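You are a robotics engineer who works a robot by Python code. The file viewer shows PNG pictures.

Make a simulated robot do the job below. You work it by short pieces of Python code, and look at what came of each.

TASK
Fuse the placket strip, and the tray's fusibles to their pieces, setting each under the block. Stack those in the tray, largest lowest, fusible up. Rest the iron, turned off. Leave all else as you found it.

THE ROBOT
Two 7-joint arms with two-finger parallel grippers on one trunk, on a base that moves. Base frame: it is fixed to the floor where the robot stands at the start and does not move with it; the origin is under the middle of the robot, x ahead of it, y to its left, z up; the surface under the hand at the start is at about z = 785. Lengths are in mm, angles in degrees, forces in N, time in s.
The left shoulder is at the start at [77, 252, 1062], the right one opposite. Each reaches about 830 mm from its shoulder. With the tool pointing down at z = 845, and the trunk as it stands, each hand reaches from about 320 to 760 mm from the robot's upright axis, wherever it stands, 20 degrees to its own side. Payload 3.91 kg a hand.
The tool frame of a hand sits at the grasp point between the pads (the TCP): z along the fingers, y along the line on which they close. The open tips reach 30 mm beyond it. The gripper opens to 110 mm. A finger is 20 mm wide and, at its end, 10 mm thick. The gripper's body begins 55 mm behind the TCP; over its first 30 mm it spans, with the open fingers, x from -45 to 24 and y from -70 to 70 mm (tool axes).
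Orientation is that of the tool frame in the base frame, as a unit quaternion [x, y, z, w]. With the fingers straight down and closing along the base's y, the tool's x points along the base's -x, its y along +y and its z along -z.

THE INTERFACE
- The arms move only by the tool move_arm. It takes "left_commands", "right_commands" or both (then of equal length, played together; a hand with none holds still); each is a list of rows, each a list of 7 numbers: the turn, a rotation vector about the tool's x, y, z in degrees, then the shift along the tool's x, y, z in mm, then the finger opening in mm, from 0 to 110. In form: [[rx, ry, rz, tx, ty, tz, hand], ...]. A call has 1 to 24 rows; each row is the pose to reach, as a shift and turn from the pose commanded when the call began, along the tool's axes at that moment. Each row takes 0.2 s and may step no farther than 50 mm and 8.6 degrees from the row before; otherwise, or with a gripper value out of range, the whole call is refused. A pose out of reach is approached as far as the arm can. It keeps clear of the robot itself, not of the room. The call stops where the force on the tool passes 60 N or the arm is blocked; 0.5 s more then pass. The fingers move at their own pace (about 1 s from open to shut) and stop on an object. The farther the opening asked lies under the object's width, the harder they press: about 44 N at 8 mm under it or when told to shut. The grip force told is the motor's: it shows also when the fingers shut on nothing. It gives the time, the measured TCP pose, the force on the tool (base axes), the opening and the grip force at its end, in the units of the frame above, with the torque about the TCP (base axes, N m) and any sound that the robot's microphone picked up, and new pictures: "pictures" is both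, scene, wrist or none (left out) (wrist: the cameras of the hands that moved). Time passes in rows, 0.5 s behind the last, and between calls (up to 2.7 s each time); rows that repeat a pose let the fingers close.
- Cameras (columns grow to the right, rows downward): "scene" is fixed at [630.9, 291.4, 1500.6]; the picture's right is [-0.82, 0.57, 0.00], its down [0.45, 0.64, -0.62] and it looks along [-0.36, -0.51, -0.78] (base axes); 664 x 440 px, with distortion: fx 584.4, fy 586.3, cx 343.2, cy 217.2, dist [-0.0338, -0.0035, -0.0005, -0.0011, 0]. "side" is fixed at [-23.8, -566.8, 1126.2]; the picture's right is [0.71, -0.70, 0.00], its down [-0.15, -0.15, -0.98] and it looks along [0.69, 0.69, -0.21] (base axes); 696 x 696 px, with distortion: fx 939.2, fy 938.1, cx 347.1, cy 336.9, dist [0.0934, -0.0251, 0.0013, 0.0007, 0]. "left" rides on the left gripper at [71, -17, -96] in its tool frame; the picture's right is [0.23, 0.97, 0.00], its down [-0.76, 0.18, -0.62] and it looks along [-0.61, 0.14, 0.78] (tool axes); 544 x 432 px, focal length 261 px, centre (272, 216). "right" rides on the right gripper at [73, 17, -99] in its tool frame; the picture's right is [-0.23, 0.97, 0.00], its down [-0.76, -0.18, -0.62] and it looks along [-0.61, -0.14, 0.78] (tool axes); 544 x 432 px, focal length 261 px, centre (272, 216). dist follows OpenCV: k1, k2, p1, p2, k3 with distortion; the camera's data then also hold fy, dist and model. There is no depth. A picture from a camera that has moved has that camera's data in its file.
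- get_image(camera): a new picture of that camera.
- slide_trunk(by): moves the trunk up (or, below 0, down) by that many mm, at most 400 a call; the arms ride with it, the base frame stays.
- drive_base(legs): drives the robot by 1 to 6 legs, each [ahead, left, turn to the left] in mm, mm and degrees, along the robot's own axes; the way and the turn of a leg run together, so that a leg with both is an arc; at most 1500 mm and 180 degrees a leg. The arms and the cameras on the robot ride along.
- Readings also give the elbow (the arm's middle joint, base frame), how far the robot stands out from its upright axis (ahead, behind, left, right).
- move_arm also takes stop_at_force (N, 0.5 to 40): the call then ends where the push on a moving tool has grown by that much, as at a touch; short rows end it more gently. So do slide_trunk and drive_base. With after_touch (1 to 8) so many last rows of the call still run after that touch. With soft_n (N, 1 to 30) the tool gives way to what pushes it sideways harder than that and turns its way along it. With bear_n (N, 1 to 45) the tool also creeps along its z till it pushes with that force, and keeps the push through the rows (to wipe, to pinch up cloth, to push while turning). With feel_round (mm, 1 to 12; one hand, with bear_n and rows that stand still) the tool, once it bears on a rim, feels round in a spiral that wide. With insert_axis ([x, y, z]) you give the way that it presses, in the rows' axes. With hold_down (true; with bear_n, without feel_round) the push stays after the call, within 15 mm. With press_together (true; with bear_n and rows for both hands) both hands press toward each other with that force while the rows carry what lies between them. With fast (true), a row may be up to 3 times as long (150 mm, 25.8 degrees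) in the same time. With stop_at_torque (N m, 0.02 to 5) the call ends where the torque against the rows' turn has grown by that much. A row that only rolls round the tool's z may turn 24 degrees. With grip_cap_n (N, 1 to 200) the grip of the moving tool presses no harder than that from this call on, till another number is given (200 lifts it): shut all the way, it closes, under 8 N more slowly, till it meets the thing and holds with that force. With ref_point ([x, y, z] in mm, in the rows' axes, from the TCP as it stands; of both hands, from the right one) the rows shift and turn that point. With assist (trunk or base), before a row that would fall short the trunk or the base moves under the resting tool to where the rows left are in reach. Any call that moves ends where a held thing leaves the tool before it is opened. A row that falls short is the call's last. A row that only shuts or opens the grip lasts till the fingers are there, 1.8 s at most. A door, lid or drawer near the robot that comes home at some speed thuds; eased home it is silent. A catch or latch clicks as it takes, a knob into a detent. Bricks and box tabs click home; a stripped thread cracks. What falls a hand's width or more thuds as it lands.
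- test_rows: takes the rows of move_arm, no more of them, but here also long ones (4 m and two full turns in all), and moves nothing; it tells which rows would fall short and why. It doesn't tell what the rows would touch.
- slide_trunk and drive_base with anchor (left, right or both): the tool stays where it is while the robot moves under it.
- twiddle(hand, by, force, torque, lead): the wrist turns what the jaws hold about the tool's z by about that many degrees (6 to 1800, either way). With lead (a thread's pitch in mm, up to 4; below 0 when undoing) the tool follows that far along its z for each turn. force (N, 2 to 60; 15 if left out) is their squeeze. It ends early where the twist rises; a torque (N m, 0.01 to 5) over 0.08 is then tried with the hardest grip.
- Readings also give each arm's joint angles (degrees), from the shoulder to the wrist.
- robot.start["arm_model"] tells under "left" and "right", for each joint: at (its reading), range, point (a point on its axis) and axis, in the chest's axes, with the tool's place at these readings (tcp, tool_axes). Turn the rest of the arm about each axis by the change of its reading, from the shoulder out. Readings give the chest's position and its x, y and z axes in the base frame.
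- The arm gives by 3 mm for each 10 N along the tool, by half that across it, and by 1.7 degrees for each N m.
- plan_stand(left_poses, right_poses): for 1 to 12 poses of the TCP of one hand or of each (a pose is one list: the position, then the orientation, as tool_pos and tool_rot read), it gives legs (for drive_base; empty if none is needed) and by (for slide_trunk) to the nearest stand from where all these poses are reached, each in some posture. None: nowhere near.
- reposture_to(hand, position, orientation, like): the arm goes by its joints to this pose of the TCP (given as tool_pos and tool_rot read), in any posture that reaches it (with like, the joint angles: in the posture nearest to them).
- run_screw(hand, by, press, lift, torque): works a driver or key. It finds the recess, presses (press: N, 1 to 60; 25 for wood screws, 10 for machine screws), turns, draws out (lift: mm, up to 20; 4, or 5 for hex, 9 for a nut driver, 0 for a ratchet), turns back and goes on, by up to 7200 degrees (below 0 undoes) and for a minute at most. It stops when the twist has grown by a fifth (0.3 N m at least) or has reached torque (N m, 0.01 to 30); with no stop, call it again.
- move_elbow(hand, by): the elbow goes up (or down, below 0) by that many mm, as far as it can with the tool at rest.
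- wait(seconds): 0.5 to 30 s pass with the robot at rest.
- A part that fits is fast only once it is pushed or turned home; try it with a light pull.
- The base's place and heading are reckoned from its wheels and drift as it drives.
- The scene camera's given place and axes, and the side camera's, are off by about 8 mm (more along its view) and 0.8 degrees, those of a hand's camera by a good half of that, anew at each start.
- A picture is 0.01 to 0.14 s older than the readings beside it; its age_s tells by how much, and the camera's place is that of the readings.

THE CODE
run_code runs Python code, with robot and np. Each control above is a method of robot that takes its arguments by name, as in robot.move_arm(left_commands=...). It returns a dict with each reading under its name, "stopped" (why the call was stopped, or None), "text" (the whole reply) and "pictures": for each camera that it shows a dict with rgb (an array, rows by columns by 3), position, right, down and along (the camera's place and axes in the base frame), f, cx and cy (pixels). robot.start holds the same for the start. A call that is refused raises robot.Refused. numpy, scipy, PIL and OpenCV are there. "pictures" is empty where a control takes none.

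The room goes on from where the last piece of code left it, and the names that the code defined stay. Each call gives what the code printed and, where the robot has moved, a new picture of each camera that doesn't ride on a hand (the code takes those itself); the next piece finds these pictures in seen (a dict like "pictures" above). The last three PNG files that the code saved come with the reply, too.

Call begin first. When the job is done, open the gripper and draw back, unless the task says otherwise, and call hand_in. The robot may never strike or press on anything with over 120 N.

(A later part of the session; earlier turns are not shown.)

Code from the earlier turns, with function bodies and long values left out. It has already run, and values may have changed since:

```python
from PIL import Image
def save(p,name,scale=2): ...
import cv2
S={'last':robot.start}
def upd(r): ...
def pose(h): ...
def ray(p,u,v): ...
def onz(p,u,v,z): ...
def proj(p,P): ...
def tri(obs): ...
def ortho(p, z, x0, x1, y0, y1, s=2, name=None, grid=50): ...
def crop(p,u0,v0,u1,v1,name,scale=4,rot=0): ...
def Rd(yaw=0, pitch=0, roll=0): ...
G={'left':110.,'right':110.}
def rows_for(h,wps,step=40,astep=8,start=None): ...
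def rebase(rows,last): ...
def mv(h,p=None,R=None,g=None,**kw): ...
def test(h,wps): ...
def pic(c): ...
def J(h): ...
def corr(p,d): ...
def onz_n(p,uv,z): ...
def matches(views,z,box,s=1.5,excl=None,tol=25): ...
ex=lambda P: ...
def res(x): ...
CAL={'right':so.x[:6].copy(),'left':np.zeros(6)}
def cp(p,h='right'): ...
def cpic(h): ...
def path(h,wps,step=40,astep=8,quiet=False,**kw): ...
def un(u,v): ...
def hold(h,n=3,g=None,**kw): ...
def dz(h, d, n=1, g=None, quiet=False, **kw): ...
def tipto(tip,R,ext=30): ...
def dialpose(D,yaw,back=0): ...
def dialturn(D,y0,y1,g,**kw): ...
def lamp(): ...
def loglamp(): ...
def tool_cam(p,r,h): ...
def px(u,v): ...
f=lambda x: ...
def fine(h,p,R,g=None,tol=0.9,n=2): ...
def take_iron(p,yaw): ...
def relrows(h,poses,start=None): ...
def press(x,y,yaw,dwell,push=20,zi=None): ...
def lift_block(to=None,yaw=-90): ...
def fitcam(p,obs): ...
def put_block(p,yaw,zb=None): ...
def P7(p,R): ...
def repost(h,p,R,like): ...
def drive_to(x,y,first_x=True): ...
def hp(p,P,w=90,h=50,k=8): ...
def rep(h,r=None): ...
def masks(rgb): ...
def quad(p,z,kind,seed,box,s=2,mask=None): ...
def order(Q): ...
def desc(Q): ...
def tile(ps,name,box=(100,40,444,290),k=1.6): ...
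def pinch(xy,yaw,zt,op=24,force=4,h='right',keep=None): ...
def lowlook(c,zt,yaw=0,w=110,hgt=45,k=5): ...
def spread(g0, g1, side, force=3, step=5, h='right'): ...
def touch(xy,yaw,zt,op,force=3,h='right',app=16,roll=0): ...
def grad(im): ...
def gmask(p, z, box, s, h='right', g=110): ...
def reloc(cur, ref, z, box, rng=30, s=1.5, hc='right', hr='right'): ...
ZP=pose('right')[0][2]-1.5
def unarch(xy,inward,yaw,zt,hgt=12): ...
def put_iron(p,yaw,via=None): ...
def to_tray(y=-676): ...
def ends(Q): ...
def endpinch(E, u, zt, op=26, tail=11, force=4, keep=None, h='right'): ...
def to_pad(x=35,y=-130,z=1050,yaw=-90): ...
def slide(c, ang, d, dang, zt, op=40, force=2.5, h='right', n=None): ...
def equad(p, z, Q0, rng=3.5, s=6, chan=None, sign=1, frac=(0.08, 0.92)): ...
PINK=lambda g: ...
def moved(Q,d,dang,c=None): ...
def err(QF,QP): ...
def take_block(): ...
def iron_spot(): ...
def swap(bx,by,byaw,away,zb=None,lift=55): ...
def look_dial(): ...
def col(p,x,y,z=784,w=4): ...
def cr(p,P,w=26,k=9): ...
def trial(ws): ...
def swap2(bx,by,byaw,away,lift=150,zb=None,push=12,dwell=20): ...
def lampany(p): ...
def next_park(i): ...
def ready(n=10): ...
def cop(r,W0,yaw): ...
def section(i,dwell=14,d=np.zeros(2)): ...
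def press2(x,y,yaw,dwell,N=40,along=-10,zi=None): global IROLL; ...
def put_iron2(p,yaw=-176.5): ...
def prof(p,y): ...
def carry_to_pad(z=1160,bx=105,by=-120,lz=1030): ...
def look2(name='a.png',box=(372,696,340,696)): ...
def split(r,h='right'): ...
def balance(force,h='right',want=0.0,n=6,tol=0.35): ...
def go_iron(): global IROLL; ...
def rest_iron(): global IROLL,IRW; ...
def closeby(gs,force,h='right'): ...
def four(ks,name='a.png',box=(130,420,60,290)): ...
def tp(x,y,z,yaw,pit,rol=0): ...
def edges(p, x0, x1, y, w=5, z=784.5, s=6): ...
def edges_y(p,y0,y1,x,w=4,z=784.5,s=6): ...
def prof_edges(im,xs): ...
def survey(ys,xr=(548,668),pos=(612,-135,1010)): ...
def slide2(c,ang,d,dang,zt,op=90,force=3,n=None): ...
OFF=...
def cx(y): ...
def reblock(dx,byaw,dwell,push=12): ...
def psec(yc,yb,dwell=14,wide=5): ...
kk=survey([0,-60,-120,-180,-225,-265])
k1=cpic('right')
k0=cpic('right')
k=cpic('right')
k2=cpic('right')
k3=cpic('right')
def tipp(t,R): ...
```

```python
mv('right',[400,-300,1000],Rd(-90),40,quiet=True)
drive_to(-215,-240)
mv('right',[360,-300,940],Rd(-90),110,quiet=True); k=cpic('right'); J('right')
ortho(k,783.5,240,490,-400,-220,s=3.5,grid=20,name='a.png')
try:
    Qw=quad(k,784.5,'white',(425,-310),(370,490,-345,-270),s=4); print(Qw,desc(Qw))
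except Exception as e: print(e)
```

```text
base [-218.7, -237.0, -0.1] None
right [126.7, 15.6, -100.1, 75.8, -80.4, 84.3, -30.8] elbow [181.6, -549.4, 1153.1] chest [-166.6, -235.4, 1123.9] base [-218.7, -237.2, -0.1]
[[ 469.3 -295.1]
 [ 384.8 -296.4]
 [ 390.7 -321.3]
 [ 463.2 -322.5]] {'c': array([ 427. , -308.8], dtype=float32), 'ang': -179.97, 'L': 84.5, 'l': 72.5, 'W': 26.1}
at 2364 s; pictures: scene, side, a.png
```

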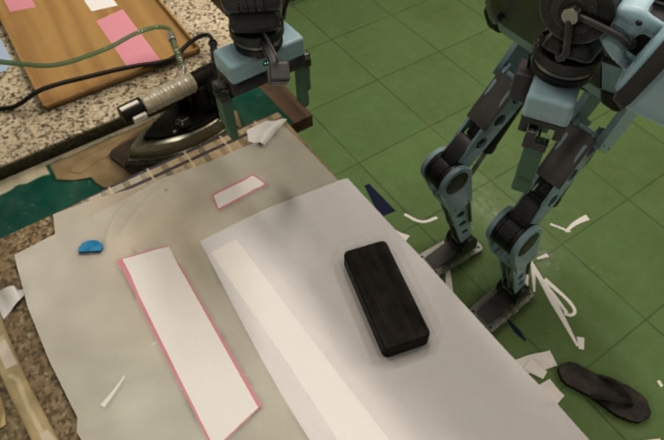

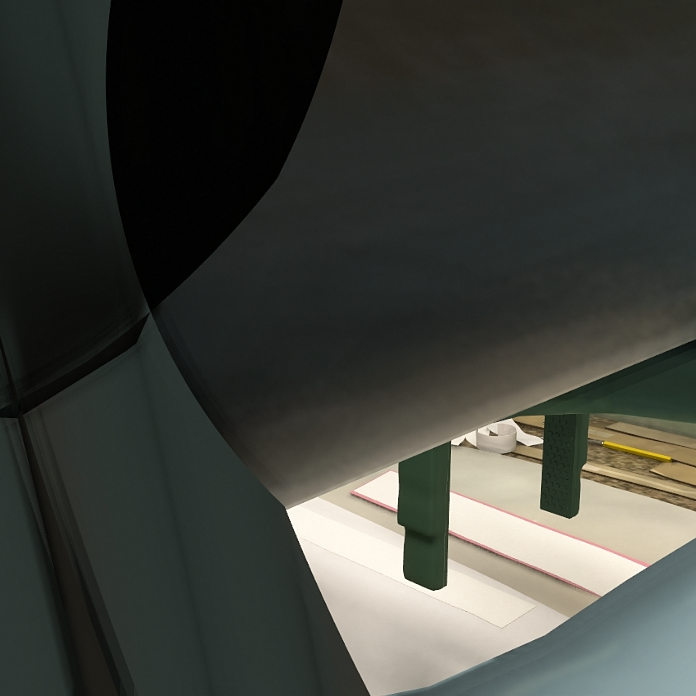

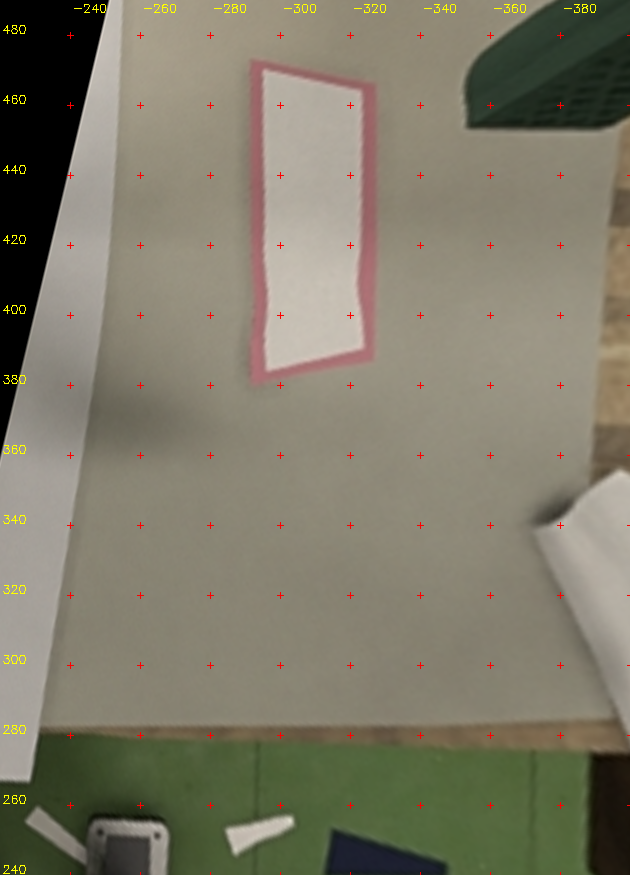

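```python
def drag(c,yaw,op,pts,force=2.5,zt=None):
    # pts: list of (dx,dy,dyaw) from the touch
    zt=ZP+1 if zt is None else zt
    mv('right',[c[0],c[1],zt+45],Rd(yaw),op,quiet=True)
    if abs(S['last']['right_gripper_width']-op)>2: hold('right',2,op)
    touch(c,yaw,zt,op,force,app=10); balance(force+1.5,tol=0.5)
    Ra=pose('right')[1]
    rows=[[0,0,float(-p[2])]+[float(v) for v in Ra.inv().apply([p[0],p[1],0])[:2]]+[0,float(op)] for p in pts]; rows.append(rows[-1])
    r=upd(robot.move_arm(right_commands=rows,bear_n=force)); rep('right')
    dz('right',4,2,quiet=True); dz('right',24,2,quiet=True); return r
drag([442,-309.5],-90,24,[(-127*t,0,0) for t in np.linspace(0,1,15)[1:]])
mv('right',[285,-300,900],Rd(-90),90,quiet=True); k=cpic('right')
RG=Rd(-90,0,60)
def lowtip(t,R,g): # TCP pose that puts the lower (-y) finger's inner tip edge at t
    return (np.array(t,float)+R.apply([0,g/2,-30]),R,g)
r=path('right',[tipp([250,-309.5,860],Rd(-90,0,30))+(40,),lowtip([232,-309.5,775],RG,40),lowtip([238,-309.5,762],RG,40)],step=20,astep=6); J('right')
k2=cpic('right')
Image.fromarray(np.hstack([ortho(k,783.5,220,382,-380,-240,s=4,grid=10),cv2.resize(k2['rgb'],(816,648),interpolation=cv2.INTER_CUBIC)])).save('a.png')
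```

```text
t=2370.4 right pos=[ 442.5 -309.5  814.9] ypr=[-90.3   0.1   0.1] F=[ 0.  -0.1  3. ] T=[-0.01, 0.01, 0.0] w=23.9 gf=0.0
split [-0.5] t=2371.4 right pos=[ 442.5 -309.5  814.9] ypr=[-90.3   0.1   0.1] F=[-0.5  0.5  4.1] T=[-0.02, 0.05, -0.02] w=23.9 gf=0.1
t=2374.8 right pos=[ 316.2 -310.3  817.1] ypr=[-90.3  -0.1   0.1] F=[1.3 0.  3.2] T=[0.0, 0.01, 0.01] w=23.7 gf=0.1
t=2380.1 right pos=[ 222.6 -310.2  794.6] ypr=[-89.8   0.4  60. ] F=[ 0.4 -0.4  0.4] T=[-0.02, 0.01, -0.03] w=40.4 gf=0.0
right [120.0, 4.9, -140.3, 124.3, -163.9, 96.4, 54.3] elbow [185.9, -495.4, 1100.1] chest [-166.5, -234.8, 1124.2] base [-218.7, -237.1, -0.1]
at 2380 s; pictures: scene, side, a.png
```

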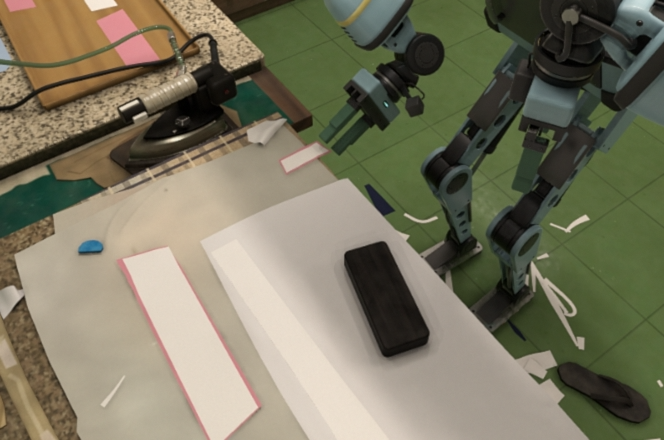

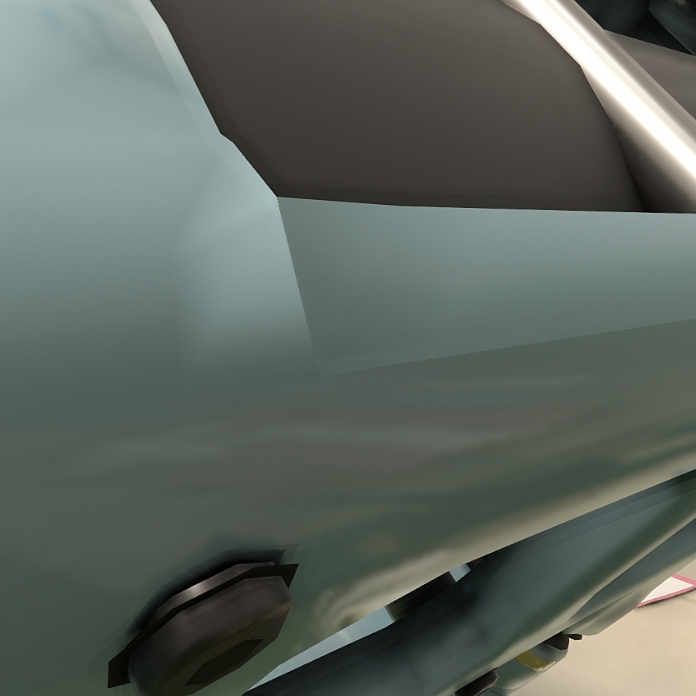

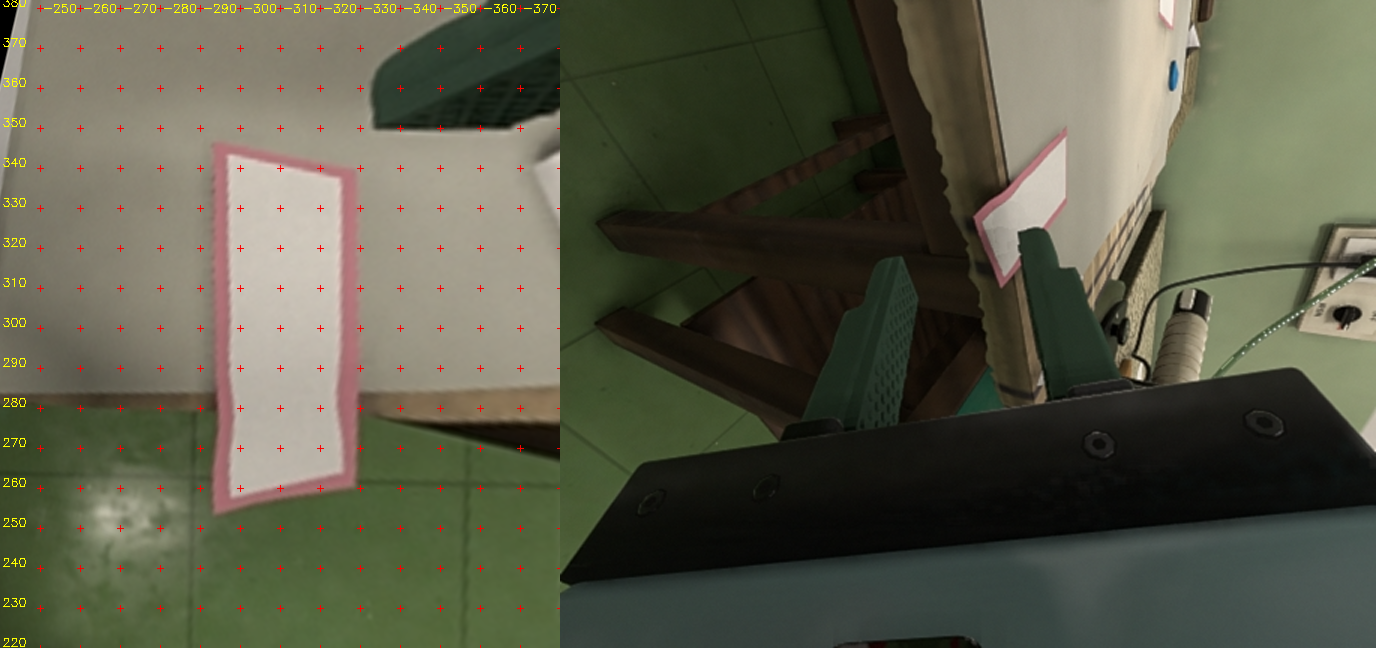

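```python
def edgegrip(y,xt=271.5):
    r=path('right',[lowtip([xt-6,y,764],RG,40)],step=8,quiet=True,stop_at_force=3)
    if r['bad']: return None
    p,R,g=lowtip([xt,y,765],RG,40); fine('right',p,R); ks=[cpic('right')]
    r=path('right',[lowtip([xt+1,y,786],RG,40)],step=4,quiet=True); ks.append(cpic('right'))
    gs=[32,24,16,9,4,0,0,0]
    r=upd(robot.move_arm(right_commands=[[0,0,0,0,float(-(40-max(g,1.5))/2),0,float(g)] for g in gs])); G['right']=0; rep('right',r); ks.append(cpic('right'))
    return ks
ks=edgegrip(-309.5)
if ks:
    p=pose('right')[0]
    path('right',[(p+[8,0,25],Rd(-90,0,52)),(p+[30,0,70],Rd(-90,0,35))],step=6,astep=3); ks.append(cpic('right'))
    four(ks)
```

```text
t=2385.5 right pos=[ 246.  -309.7  803. ] ypr=[-90.3   0.1  60.2] F=[1.5 0.4 2.3] T=[0.03, -0.09, -0.01] w=1.8 gf=44.3
t=2388.9 right pos=[ 277.4 -310.2  872.5] ypr=[-90.2  -0.3  34.8] F=[-0.2  0.2 -0.8] T=[0.01, -0.03, 0.03] w=1.8 gf=44.4
at 2389 s; pictures: scene, side, a.png
```

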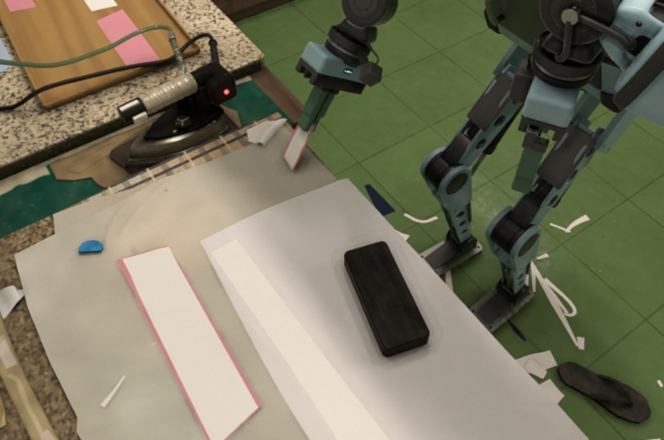

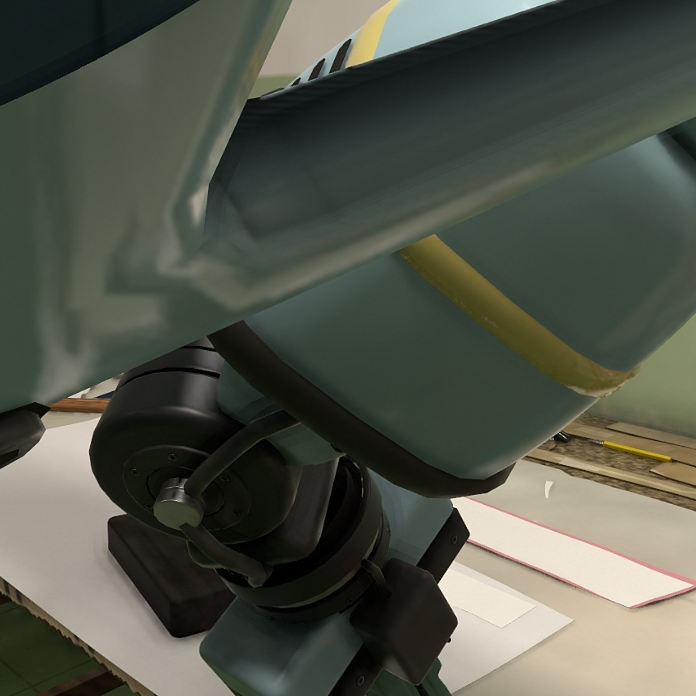

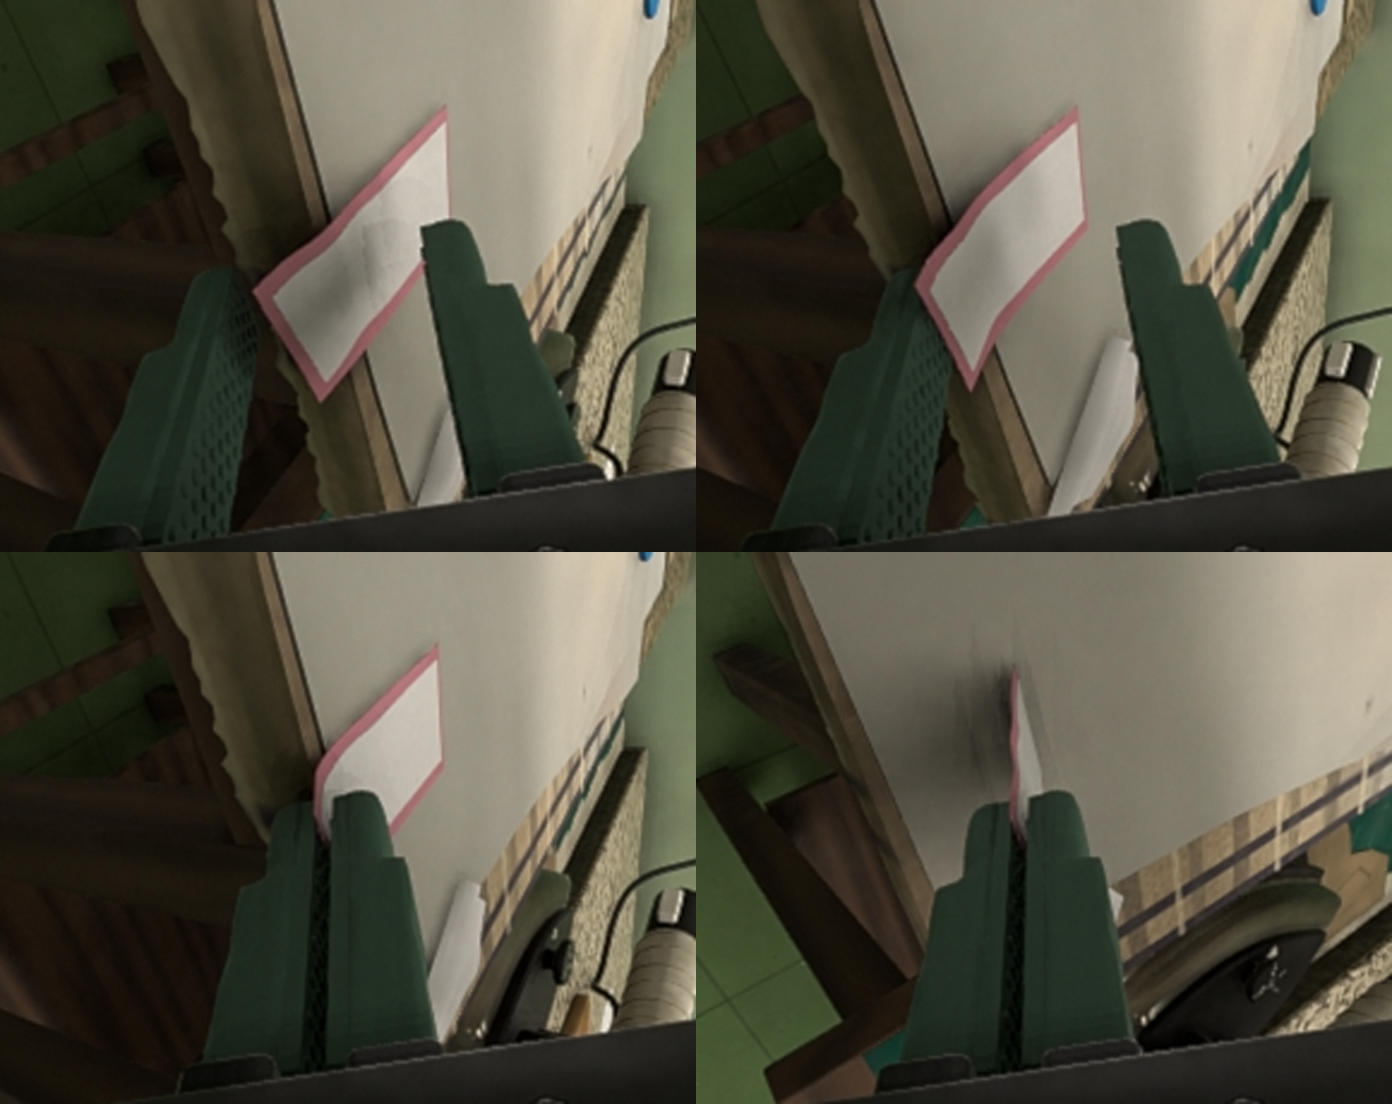

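```python
def release(yaw,roll,g1=22):
    R=pose('right')[1]
    gs=[6,12,18,g1,g1]
    upd(robot.move_arm(right_commands=[[0,0,0,0,float((g-1.5)/2),0,float(g)] for g in gs])); G['right']=g1
    k=cpic('right'); b=-Rd(yaw).apply([0,1,0])
    dz('right',b*16+[0,0,2],5,quiet=True); k2=cpic('right'); dz('right',b*12+[0,0,35],3,quiet=True); return [k,k2]
R4=Rd(-90,0,40)
r=path('right',[tipp([330,-300,880],R4),tipp([392,-185,880],R4),tipp([392,-185,846],R4)],step=12,astep=4)
ks=[cpic('right')]
if not r['bad']:
    r=path('right',[tipp([385,-185,825],R4),tipp([377,-185,806],R4),tipp([374,-185,798],Rd(-90,0,44))],step=3,astep=2); ks.append(cpic('right'))
    ks+=release(-90,44)
    four(ks)
    mv('right',[420,-200,930],Rd(-90),70,quiet=True); k=cpic('right'); ortho(k,784.5,330,490,-240,-130,s=4,grid=0,name='b.png')
```

```text
t=2392.9 right pos=[ 372.  -183.6  866.9] ypr=[-89.8   0.5  39.9] F=[-0.7  0.5  0. ] T=[-0.02, 0.0, 0.02] w=1.8 gf=43.9
t=2396.8 right pos=[ 352.1 -184.4  819.5] ypr=[-90.2  -0.3  43.4] F=[-0.1  0.5 -0.8] T=[0.02, 0.0, 0.02] w=1.8 gf=44.2
at 2404 s; pictures: scene, side, a.png, b.png
```

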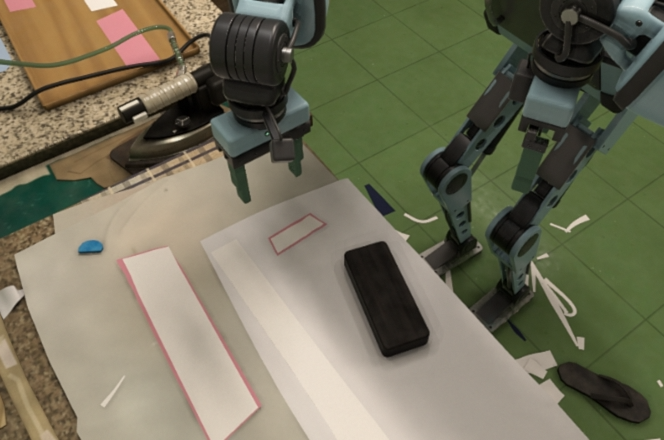

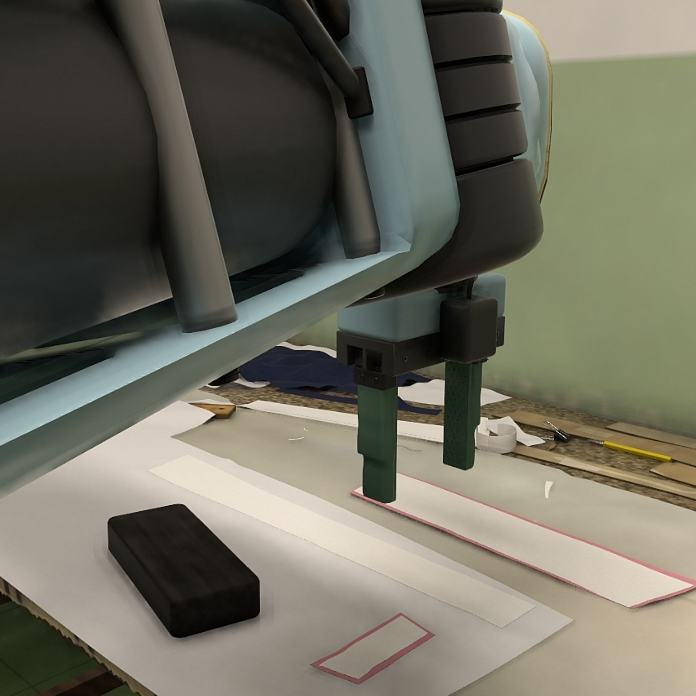

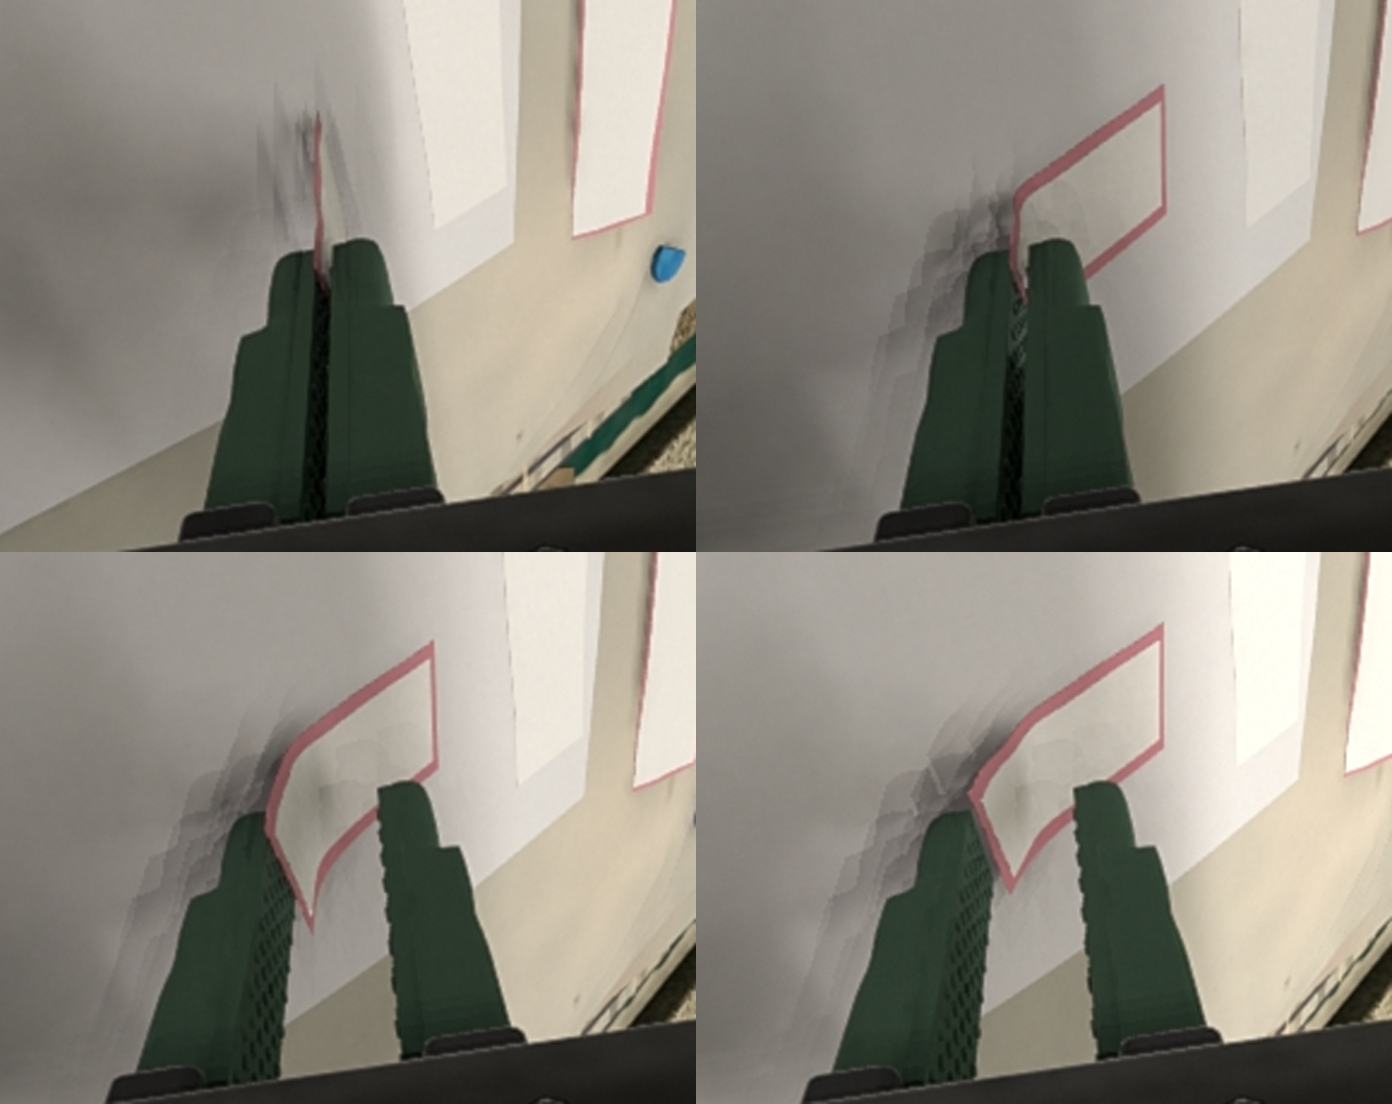

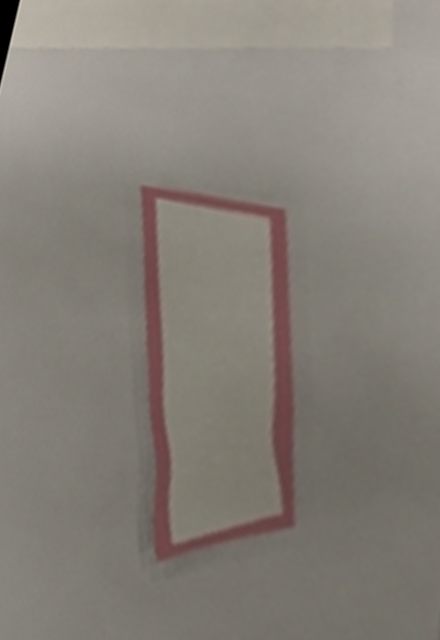

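```python
import inspect
ps=pic('scene'); save(ps,'s.png',2)
k=cpic('right'); save(k,'r.png',2)
ortho(k,784.5,270,700,-420,60,s=2,name='a.png')
print(S['last']['robot x, y, heading'],pose('right')[0],pose('left')[0],OFF)
```

```text
[-218.7, -237.2, -0.1] [ 421.4 -198.4  929.5] [ 171.5   18.2 1012.2] [ 4.7 -2.7]
at 2404 s; pictures: s.png, r.png, a.png
```

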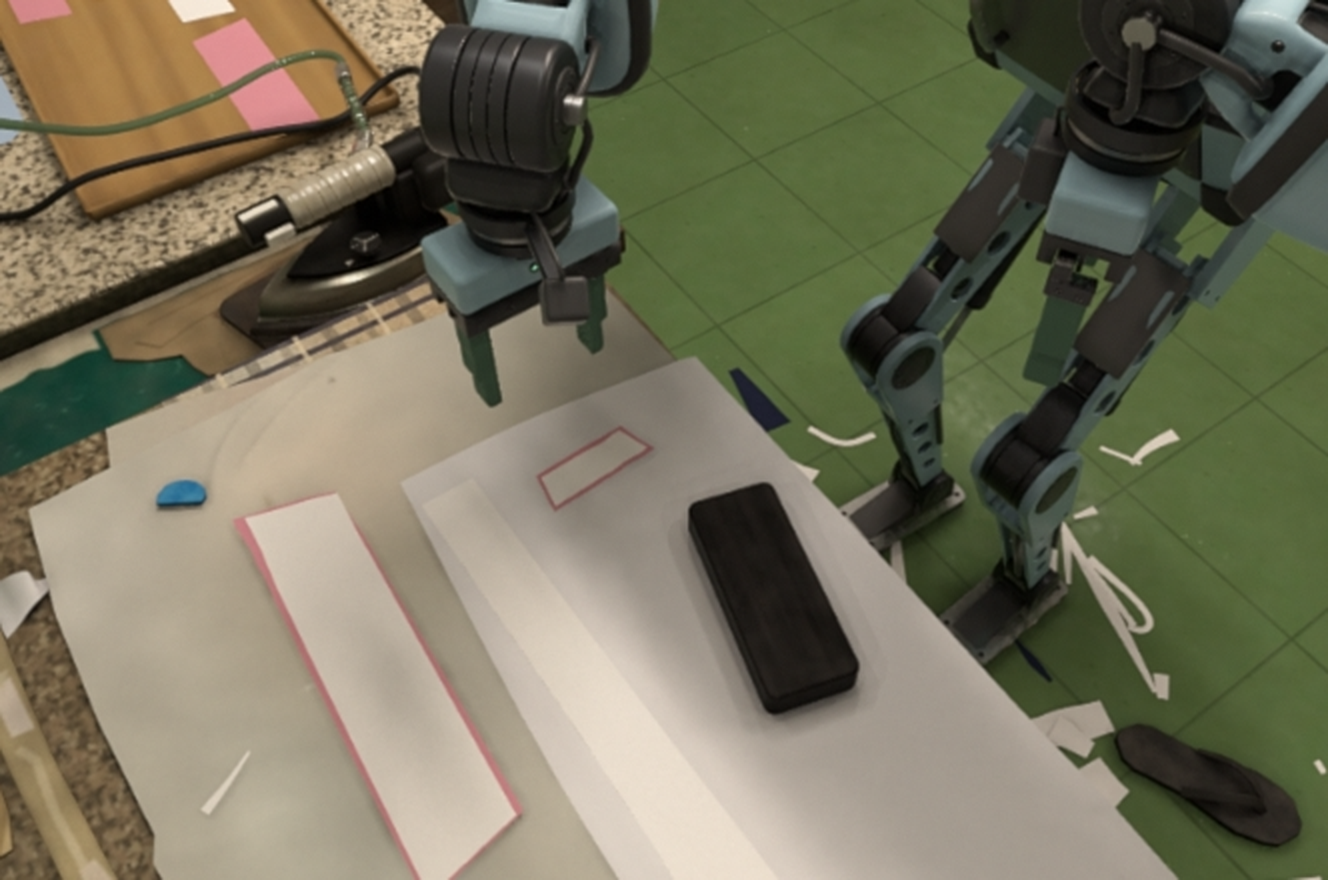

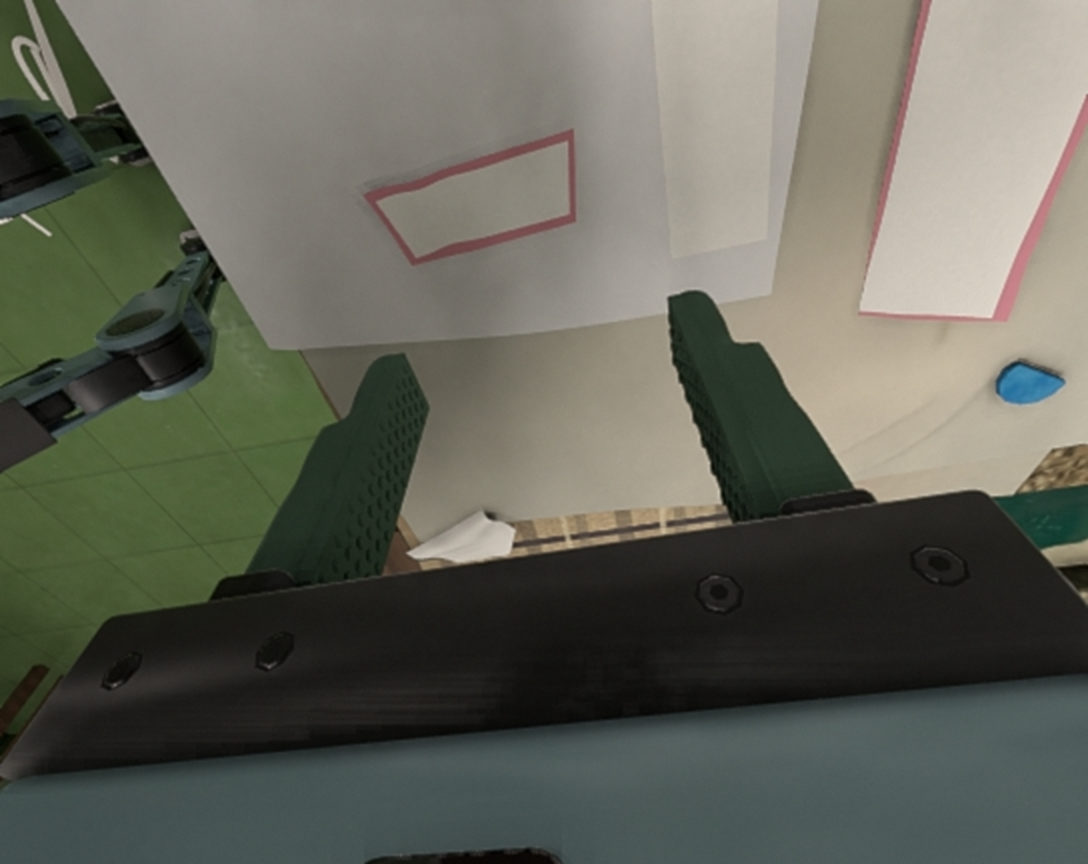

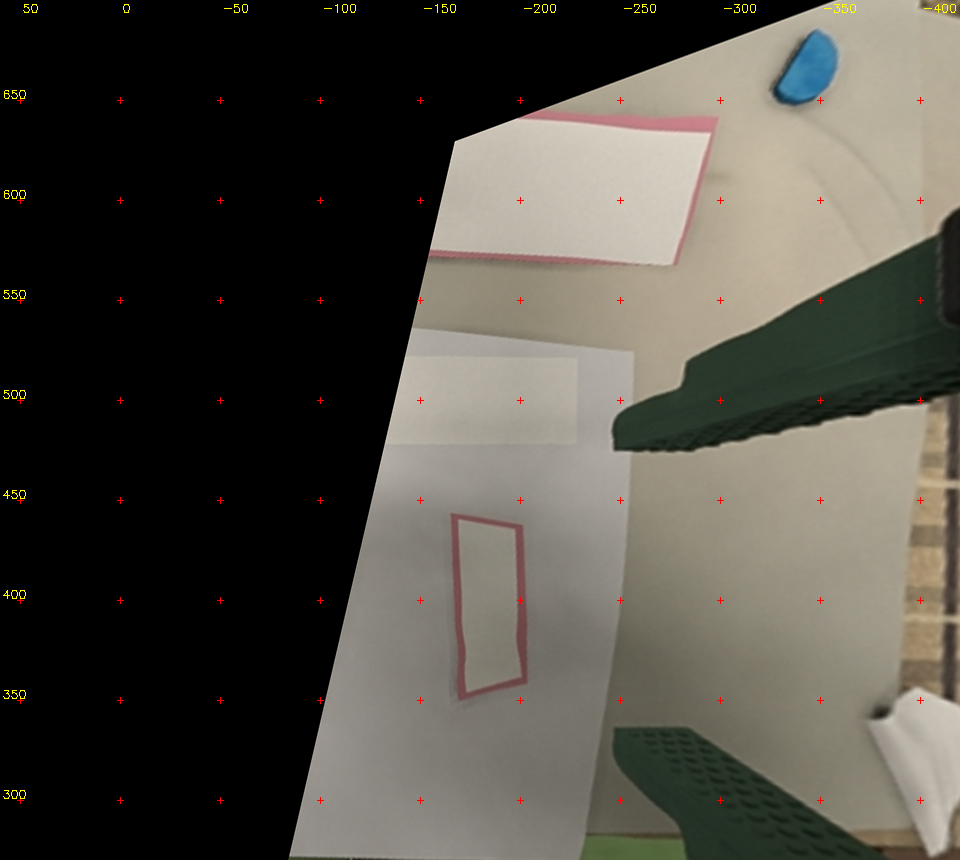

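```python
mv('right',[380,-230,1000],Rd(-45),70,quiet=True)
drive_to(-50,-190)
mv('right',[612,-135,1030],Rd(0),110,quiet=True); k1=cpic('right')
mv('right',[560,-290,1030],Rd(0),110,quiet=True); k2=cpic('right')
ortho(k1,784.5,480,800,-420,60,s=2,name='a.png')
ortho(k2,784.5,380,760,-480,-100,s=2,name='b.png')
print(S['last']['robot x, y, heading'])
```

```text
base [-47.1, -189.4, -0.1] None
t=2410.2 right pos=[ 579.9 -157.1 1015.9] ypr=[-21.9   0.   -0.1] F=[ 0.5  1.  -0.4] T=[0.01, -0.03, 0.07] w=110.0 gf=0.0
   >> right hand out of reach, approached as far as the arm can: row 4 (row 4: the arm would meet the robot's body; short by 14.0 mm and 7.0 degrees)
[-47.1, -189.3, -0.1]
at 2411 s; pictures: scene, side, a.png, b.png
```

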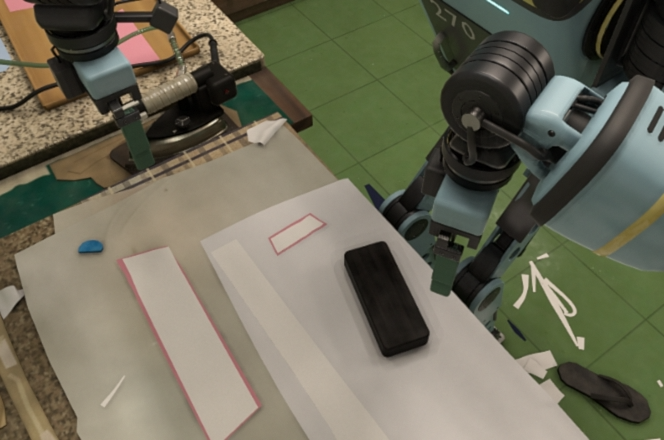

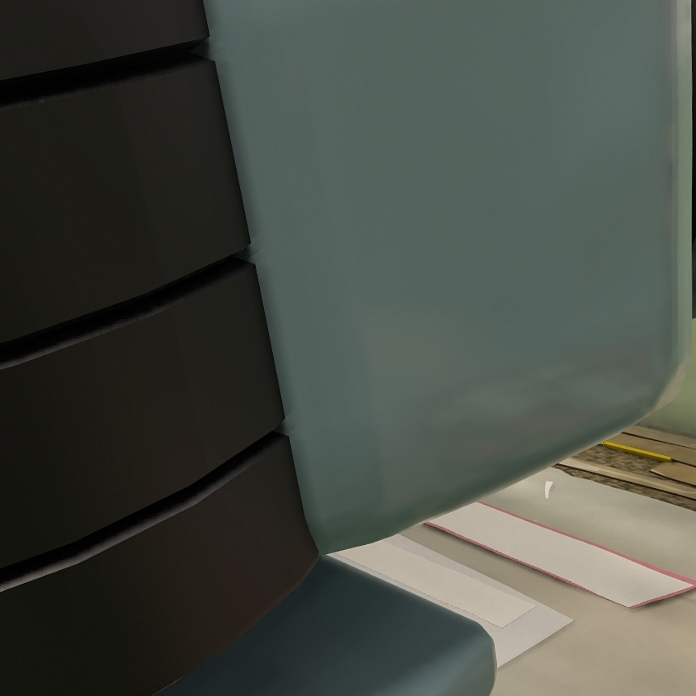

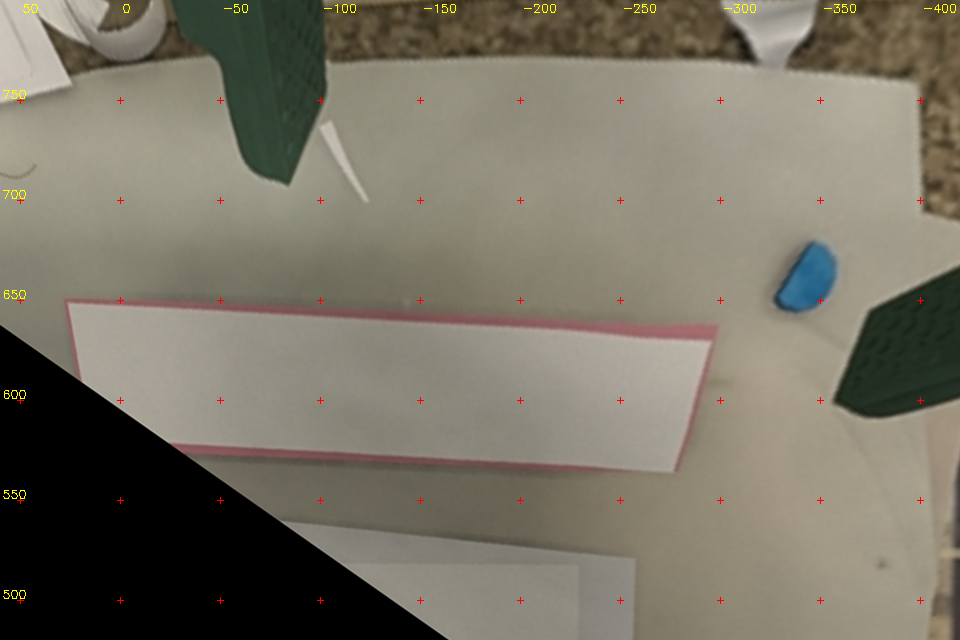

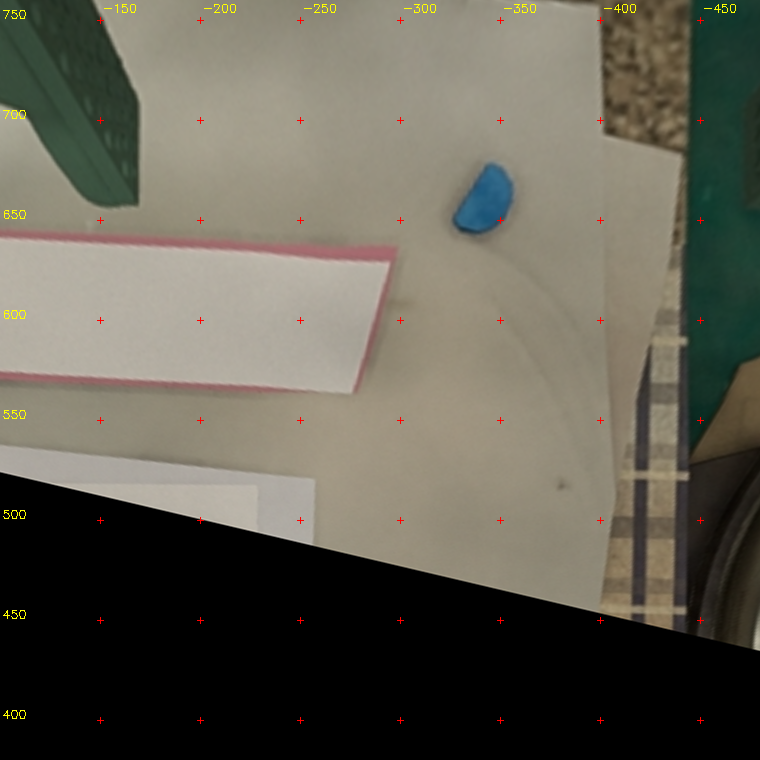

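```python
CS=np.array([521,-257.]); UC=np.array([120,37.])
def ppose(ph,L,g):
    a=np.radians(ph); u=np.array([np.sin(a),np.cos(a)]); n=np.array([np.cos(a),-np.sin(a)])
    Q=CS+g*n-L*u
    return Q+UC[0]*u+UC[1]*n, [Q+a_*u+b_*n for a_,b_ in [(0,0),(292,0),(308,74.5),(-17.2,73.7)]]
def glide(keys,force=2.5,op=90):
    # keys[0] is the present piece pose
    keys=[np.array(k,float) for k in keys]; c0=ppose(*keys[0])[0]; ph0=keys[0][0]; seq=[]
    for a,b in zip(keys[:-1],keys[1:]):
        n=int(np.ceil(max(np.linalg.norm(ppose(*a)[0]-ppose(*b)[0])/7,abs(a[0]-b[0])/2)))
        seq+=[a+(b-a)*i/n for i in range(1,n+1)]
    Ra=pose('right')[1]
    rows=[[0,0,float(k[0]-ph0)]+[float(v) for v in Ra.inv().apply(list(ppose(*k)[0]-c0)+[0])[:2]]+[0,float(op)] for k in seq]; rows.append(rows[-1])
    print(len(rows),'rows')
    r=upd(robot.move_arm(right_commands=rows,bear_n=force)); rep('right'); return r
print(CAL.keys())
K0=(2.2,19.4,43.8); c,q=ppose(*K0); print(c,np.round(q))
mv('right',[c[0],c[1],ZP+60],Rd(-2.2),90,quiet=True); hold('right',2,90)
touch(c,-2.2,ZP+1,90,2.5,app=10); balance(4,tol=0.5)
glide([K0,(8,70,24),(20,108,13)])
ps=pic('scene'); save(ps,'s.png',2); k=cpic('right'); save(k,'r.png',2)
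ortho(cp(ps,'scene') if 'scene' in CAL else ps,784.5,270,780,-460,60,s=1.8,name='a.png')
```

```text
dict_keys(['right', 'left', 'side', 'scene'])
[ 605.6 -159.6] [[ 564. -278.]
 [ 575.   14.]
 [ 650.   27.]
 [ 637. -298.]]
t=2413.1 right pos=[ 601.2 -173.6  888.7] ypr=[-2.2 -0.2 -0.3] F=[ 1.5  0.  -0.7] T=[0.02, 0.02, 0.0] w=90.0 gf=0.0
   >> right hand out of reach, approached as far as the arm can: row 6 (row 6: the arm is stretched; short by 20.0 mm and 0.0 degrees)
t=2413.6 right pos=[ 601.3 -173.4  888.9] ypr=[-2.2 -0.1 -0.3] F=[-0.5 -0.2  0.2] T=[0.0, -0.01, -0.01] w=90.0 gf=0.1
t=2413.9 right pos=[ 601.3 -173.3  889. ] ypr=[-2.2 -0.1 -0.3] F=[ 0.  -0.6  0.3] T=[-0.01, 0.0, -0.03] w=90.0 gf=0.0
   >> right hand out of reach, approached as far as the arm can: row 1 (row 1: the arm would meet the robot's body; short by 26.0 mm and 0.0 degrees)
t=2414.2 right pos=[ 601.3 -173.3  889. ] ypr=[-2.2 -0.2 -0.3] F=[ 0.2 -0.1  0. ] T=[-0.01, 0.03, 0.01] w=90.0 gf=0.1
   >> right hand out of reach, approached as far as the arm can: row 1 (row 1: the arm would meet the robot's body; short by 32.0 mm and 0.0 degrees)
t=2414.5 right pos=[ 601.3 -173.3  889. ] ypr=[-2.2 -0.2 -0.3] F=[ 0.2 -0.4 -0.5] T=[0.0, 0.01, -0.02] w=90.0 gf=0.2
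   >> right hand out of reach, approached as far as the arm can: row 1 (row 1: the arm would meet the robot's body; short by 32.0 mm and 0.0 degrees)
t=2414.8 right pos=[ 601.3 -173.3  888.9] ypr=[-2.2 -0.2 -0.3] F=[-0.5  0.  -0.1] T=[0.01, 0.02, 0.02] w=90.0 gf=0.2
   >> right hand out of reach, approached as far as the arm can: row 1 (row 1: the arm would meet the robot's body; short by 33.0 mm and 0.0 degrees)
t=2415.1 right pos=[ 601.3 -173.3  888.9] ypr=[-2.2 -0.2 -0.3] F=[-0.2  0.3 -0.3] T=[0.01, 0.01, 0.0] w=90.0 gf=0.1
   >> right hand out of reach, approached as far as the arm can: row 1 (row 1: the arm would meet the robot's body; short by 32.0 mm and 0.0 degrees)
t=2416.6 right pos=[ 599.4 -172.5  883. ] ypr=[-2.2 -0.2 -0.3] F=[-0.7  0.3  0.6] T=[0.02, 0.0, 0.02] w=90.0 gf=0.0
split [-0.04] t=2417.7 right pos=[ 599.8 -174.6  876. ] ypr=[-2.2 -0.2 -0.3] F=[-0.7  0.1  0.1] T=[0.0, 0.0, 0.03] w=90.0 gf=0.0
18 rows
t=2421.8 right pos=[ 567.4 -277.6  858.2] ypr=[-19.7   0.1  -0.1] F=[-0.1 -0.2 -0.3] T=[0.04, 0.0, 0.02] w=90.0 gf=0.1
at 2422 s; pictures: scene, side, s.png, r.png, a.png
```

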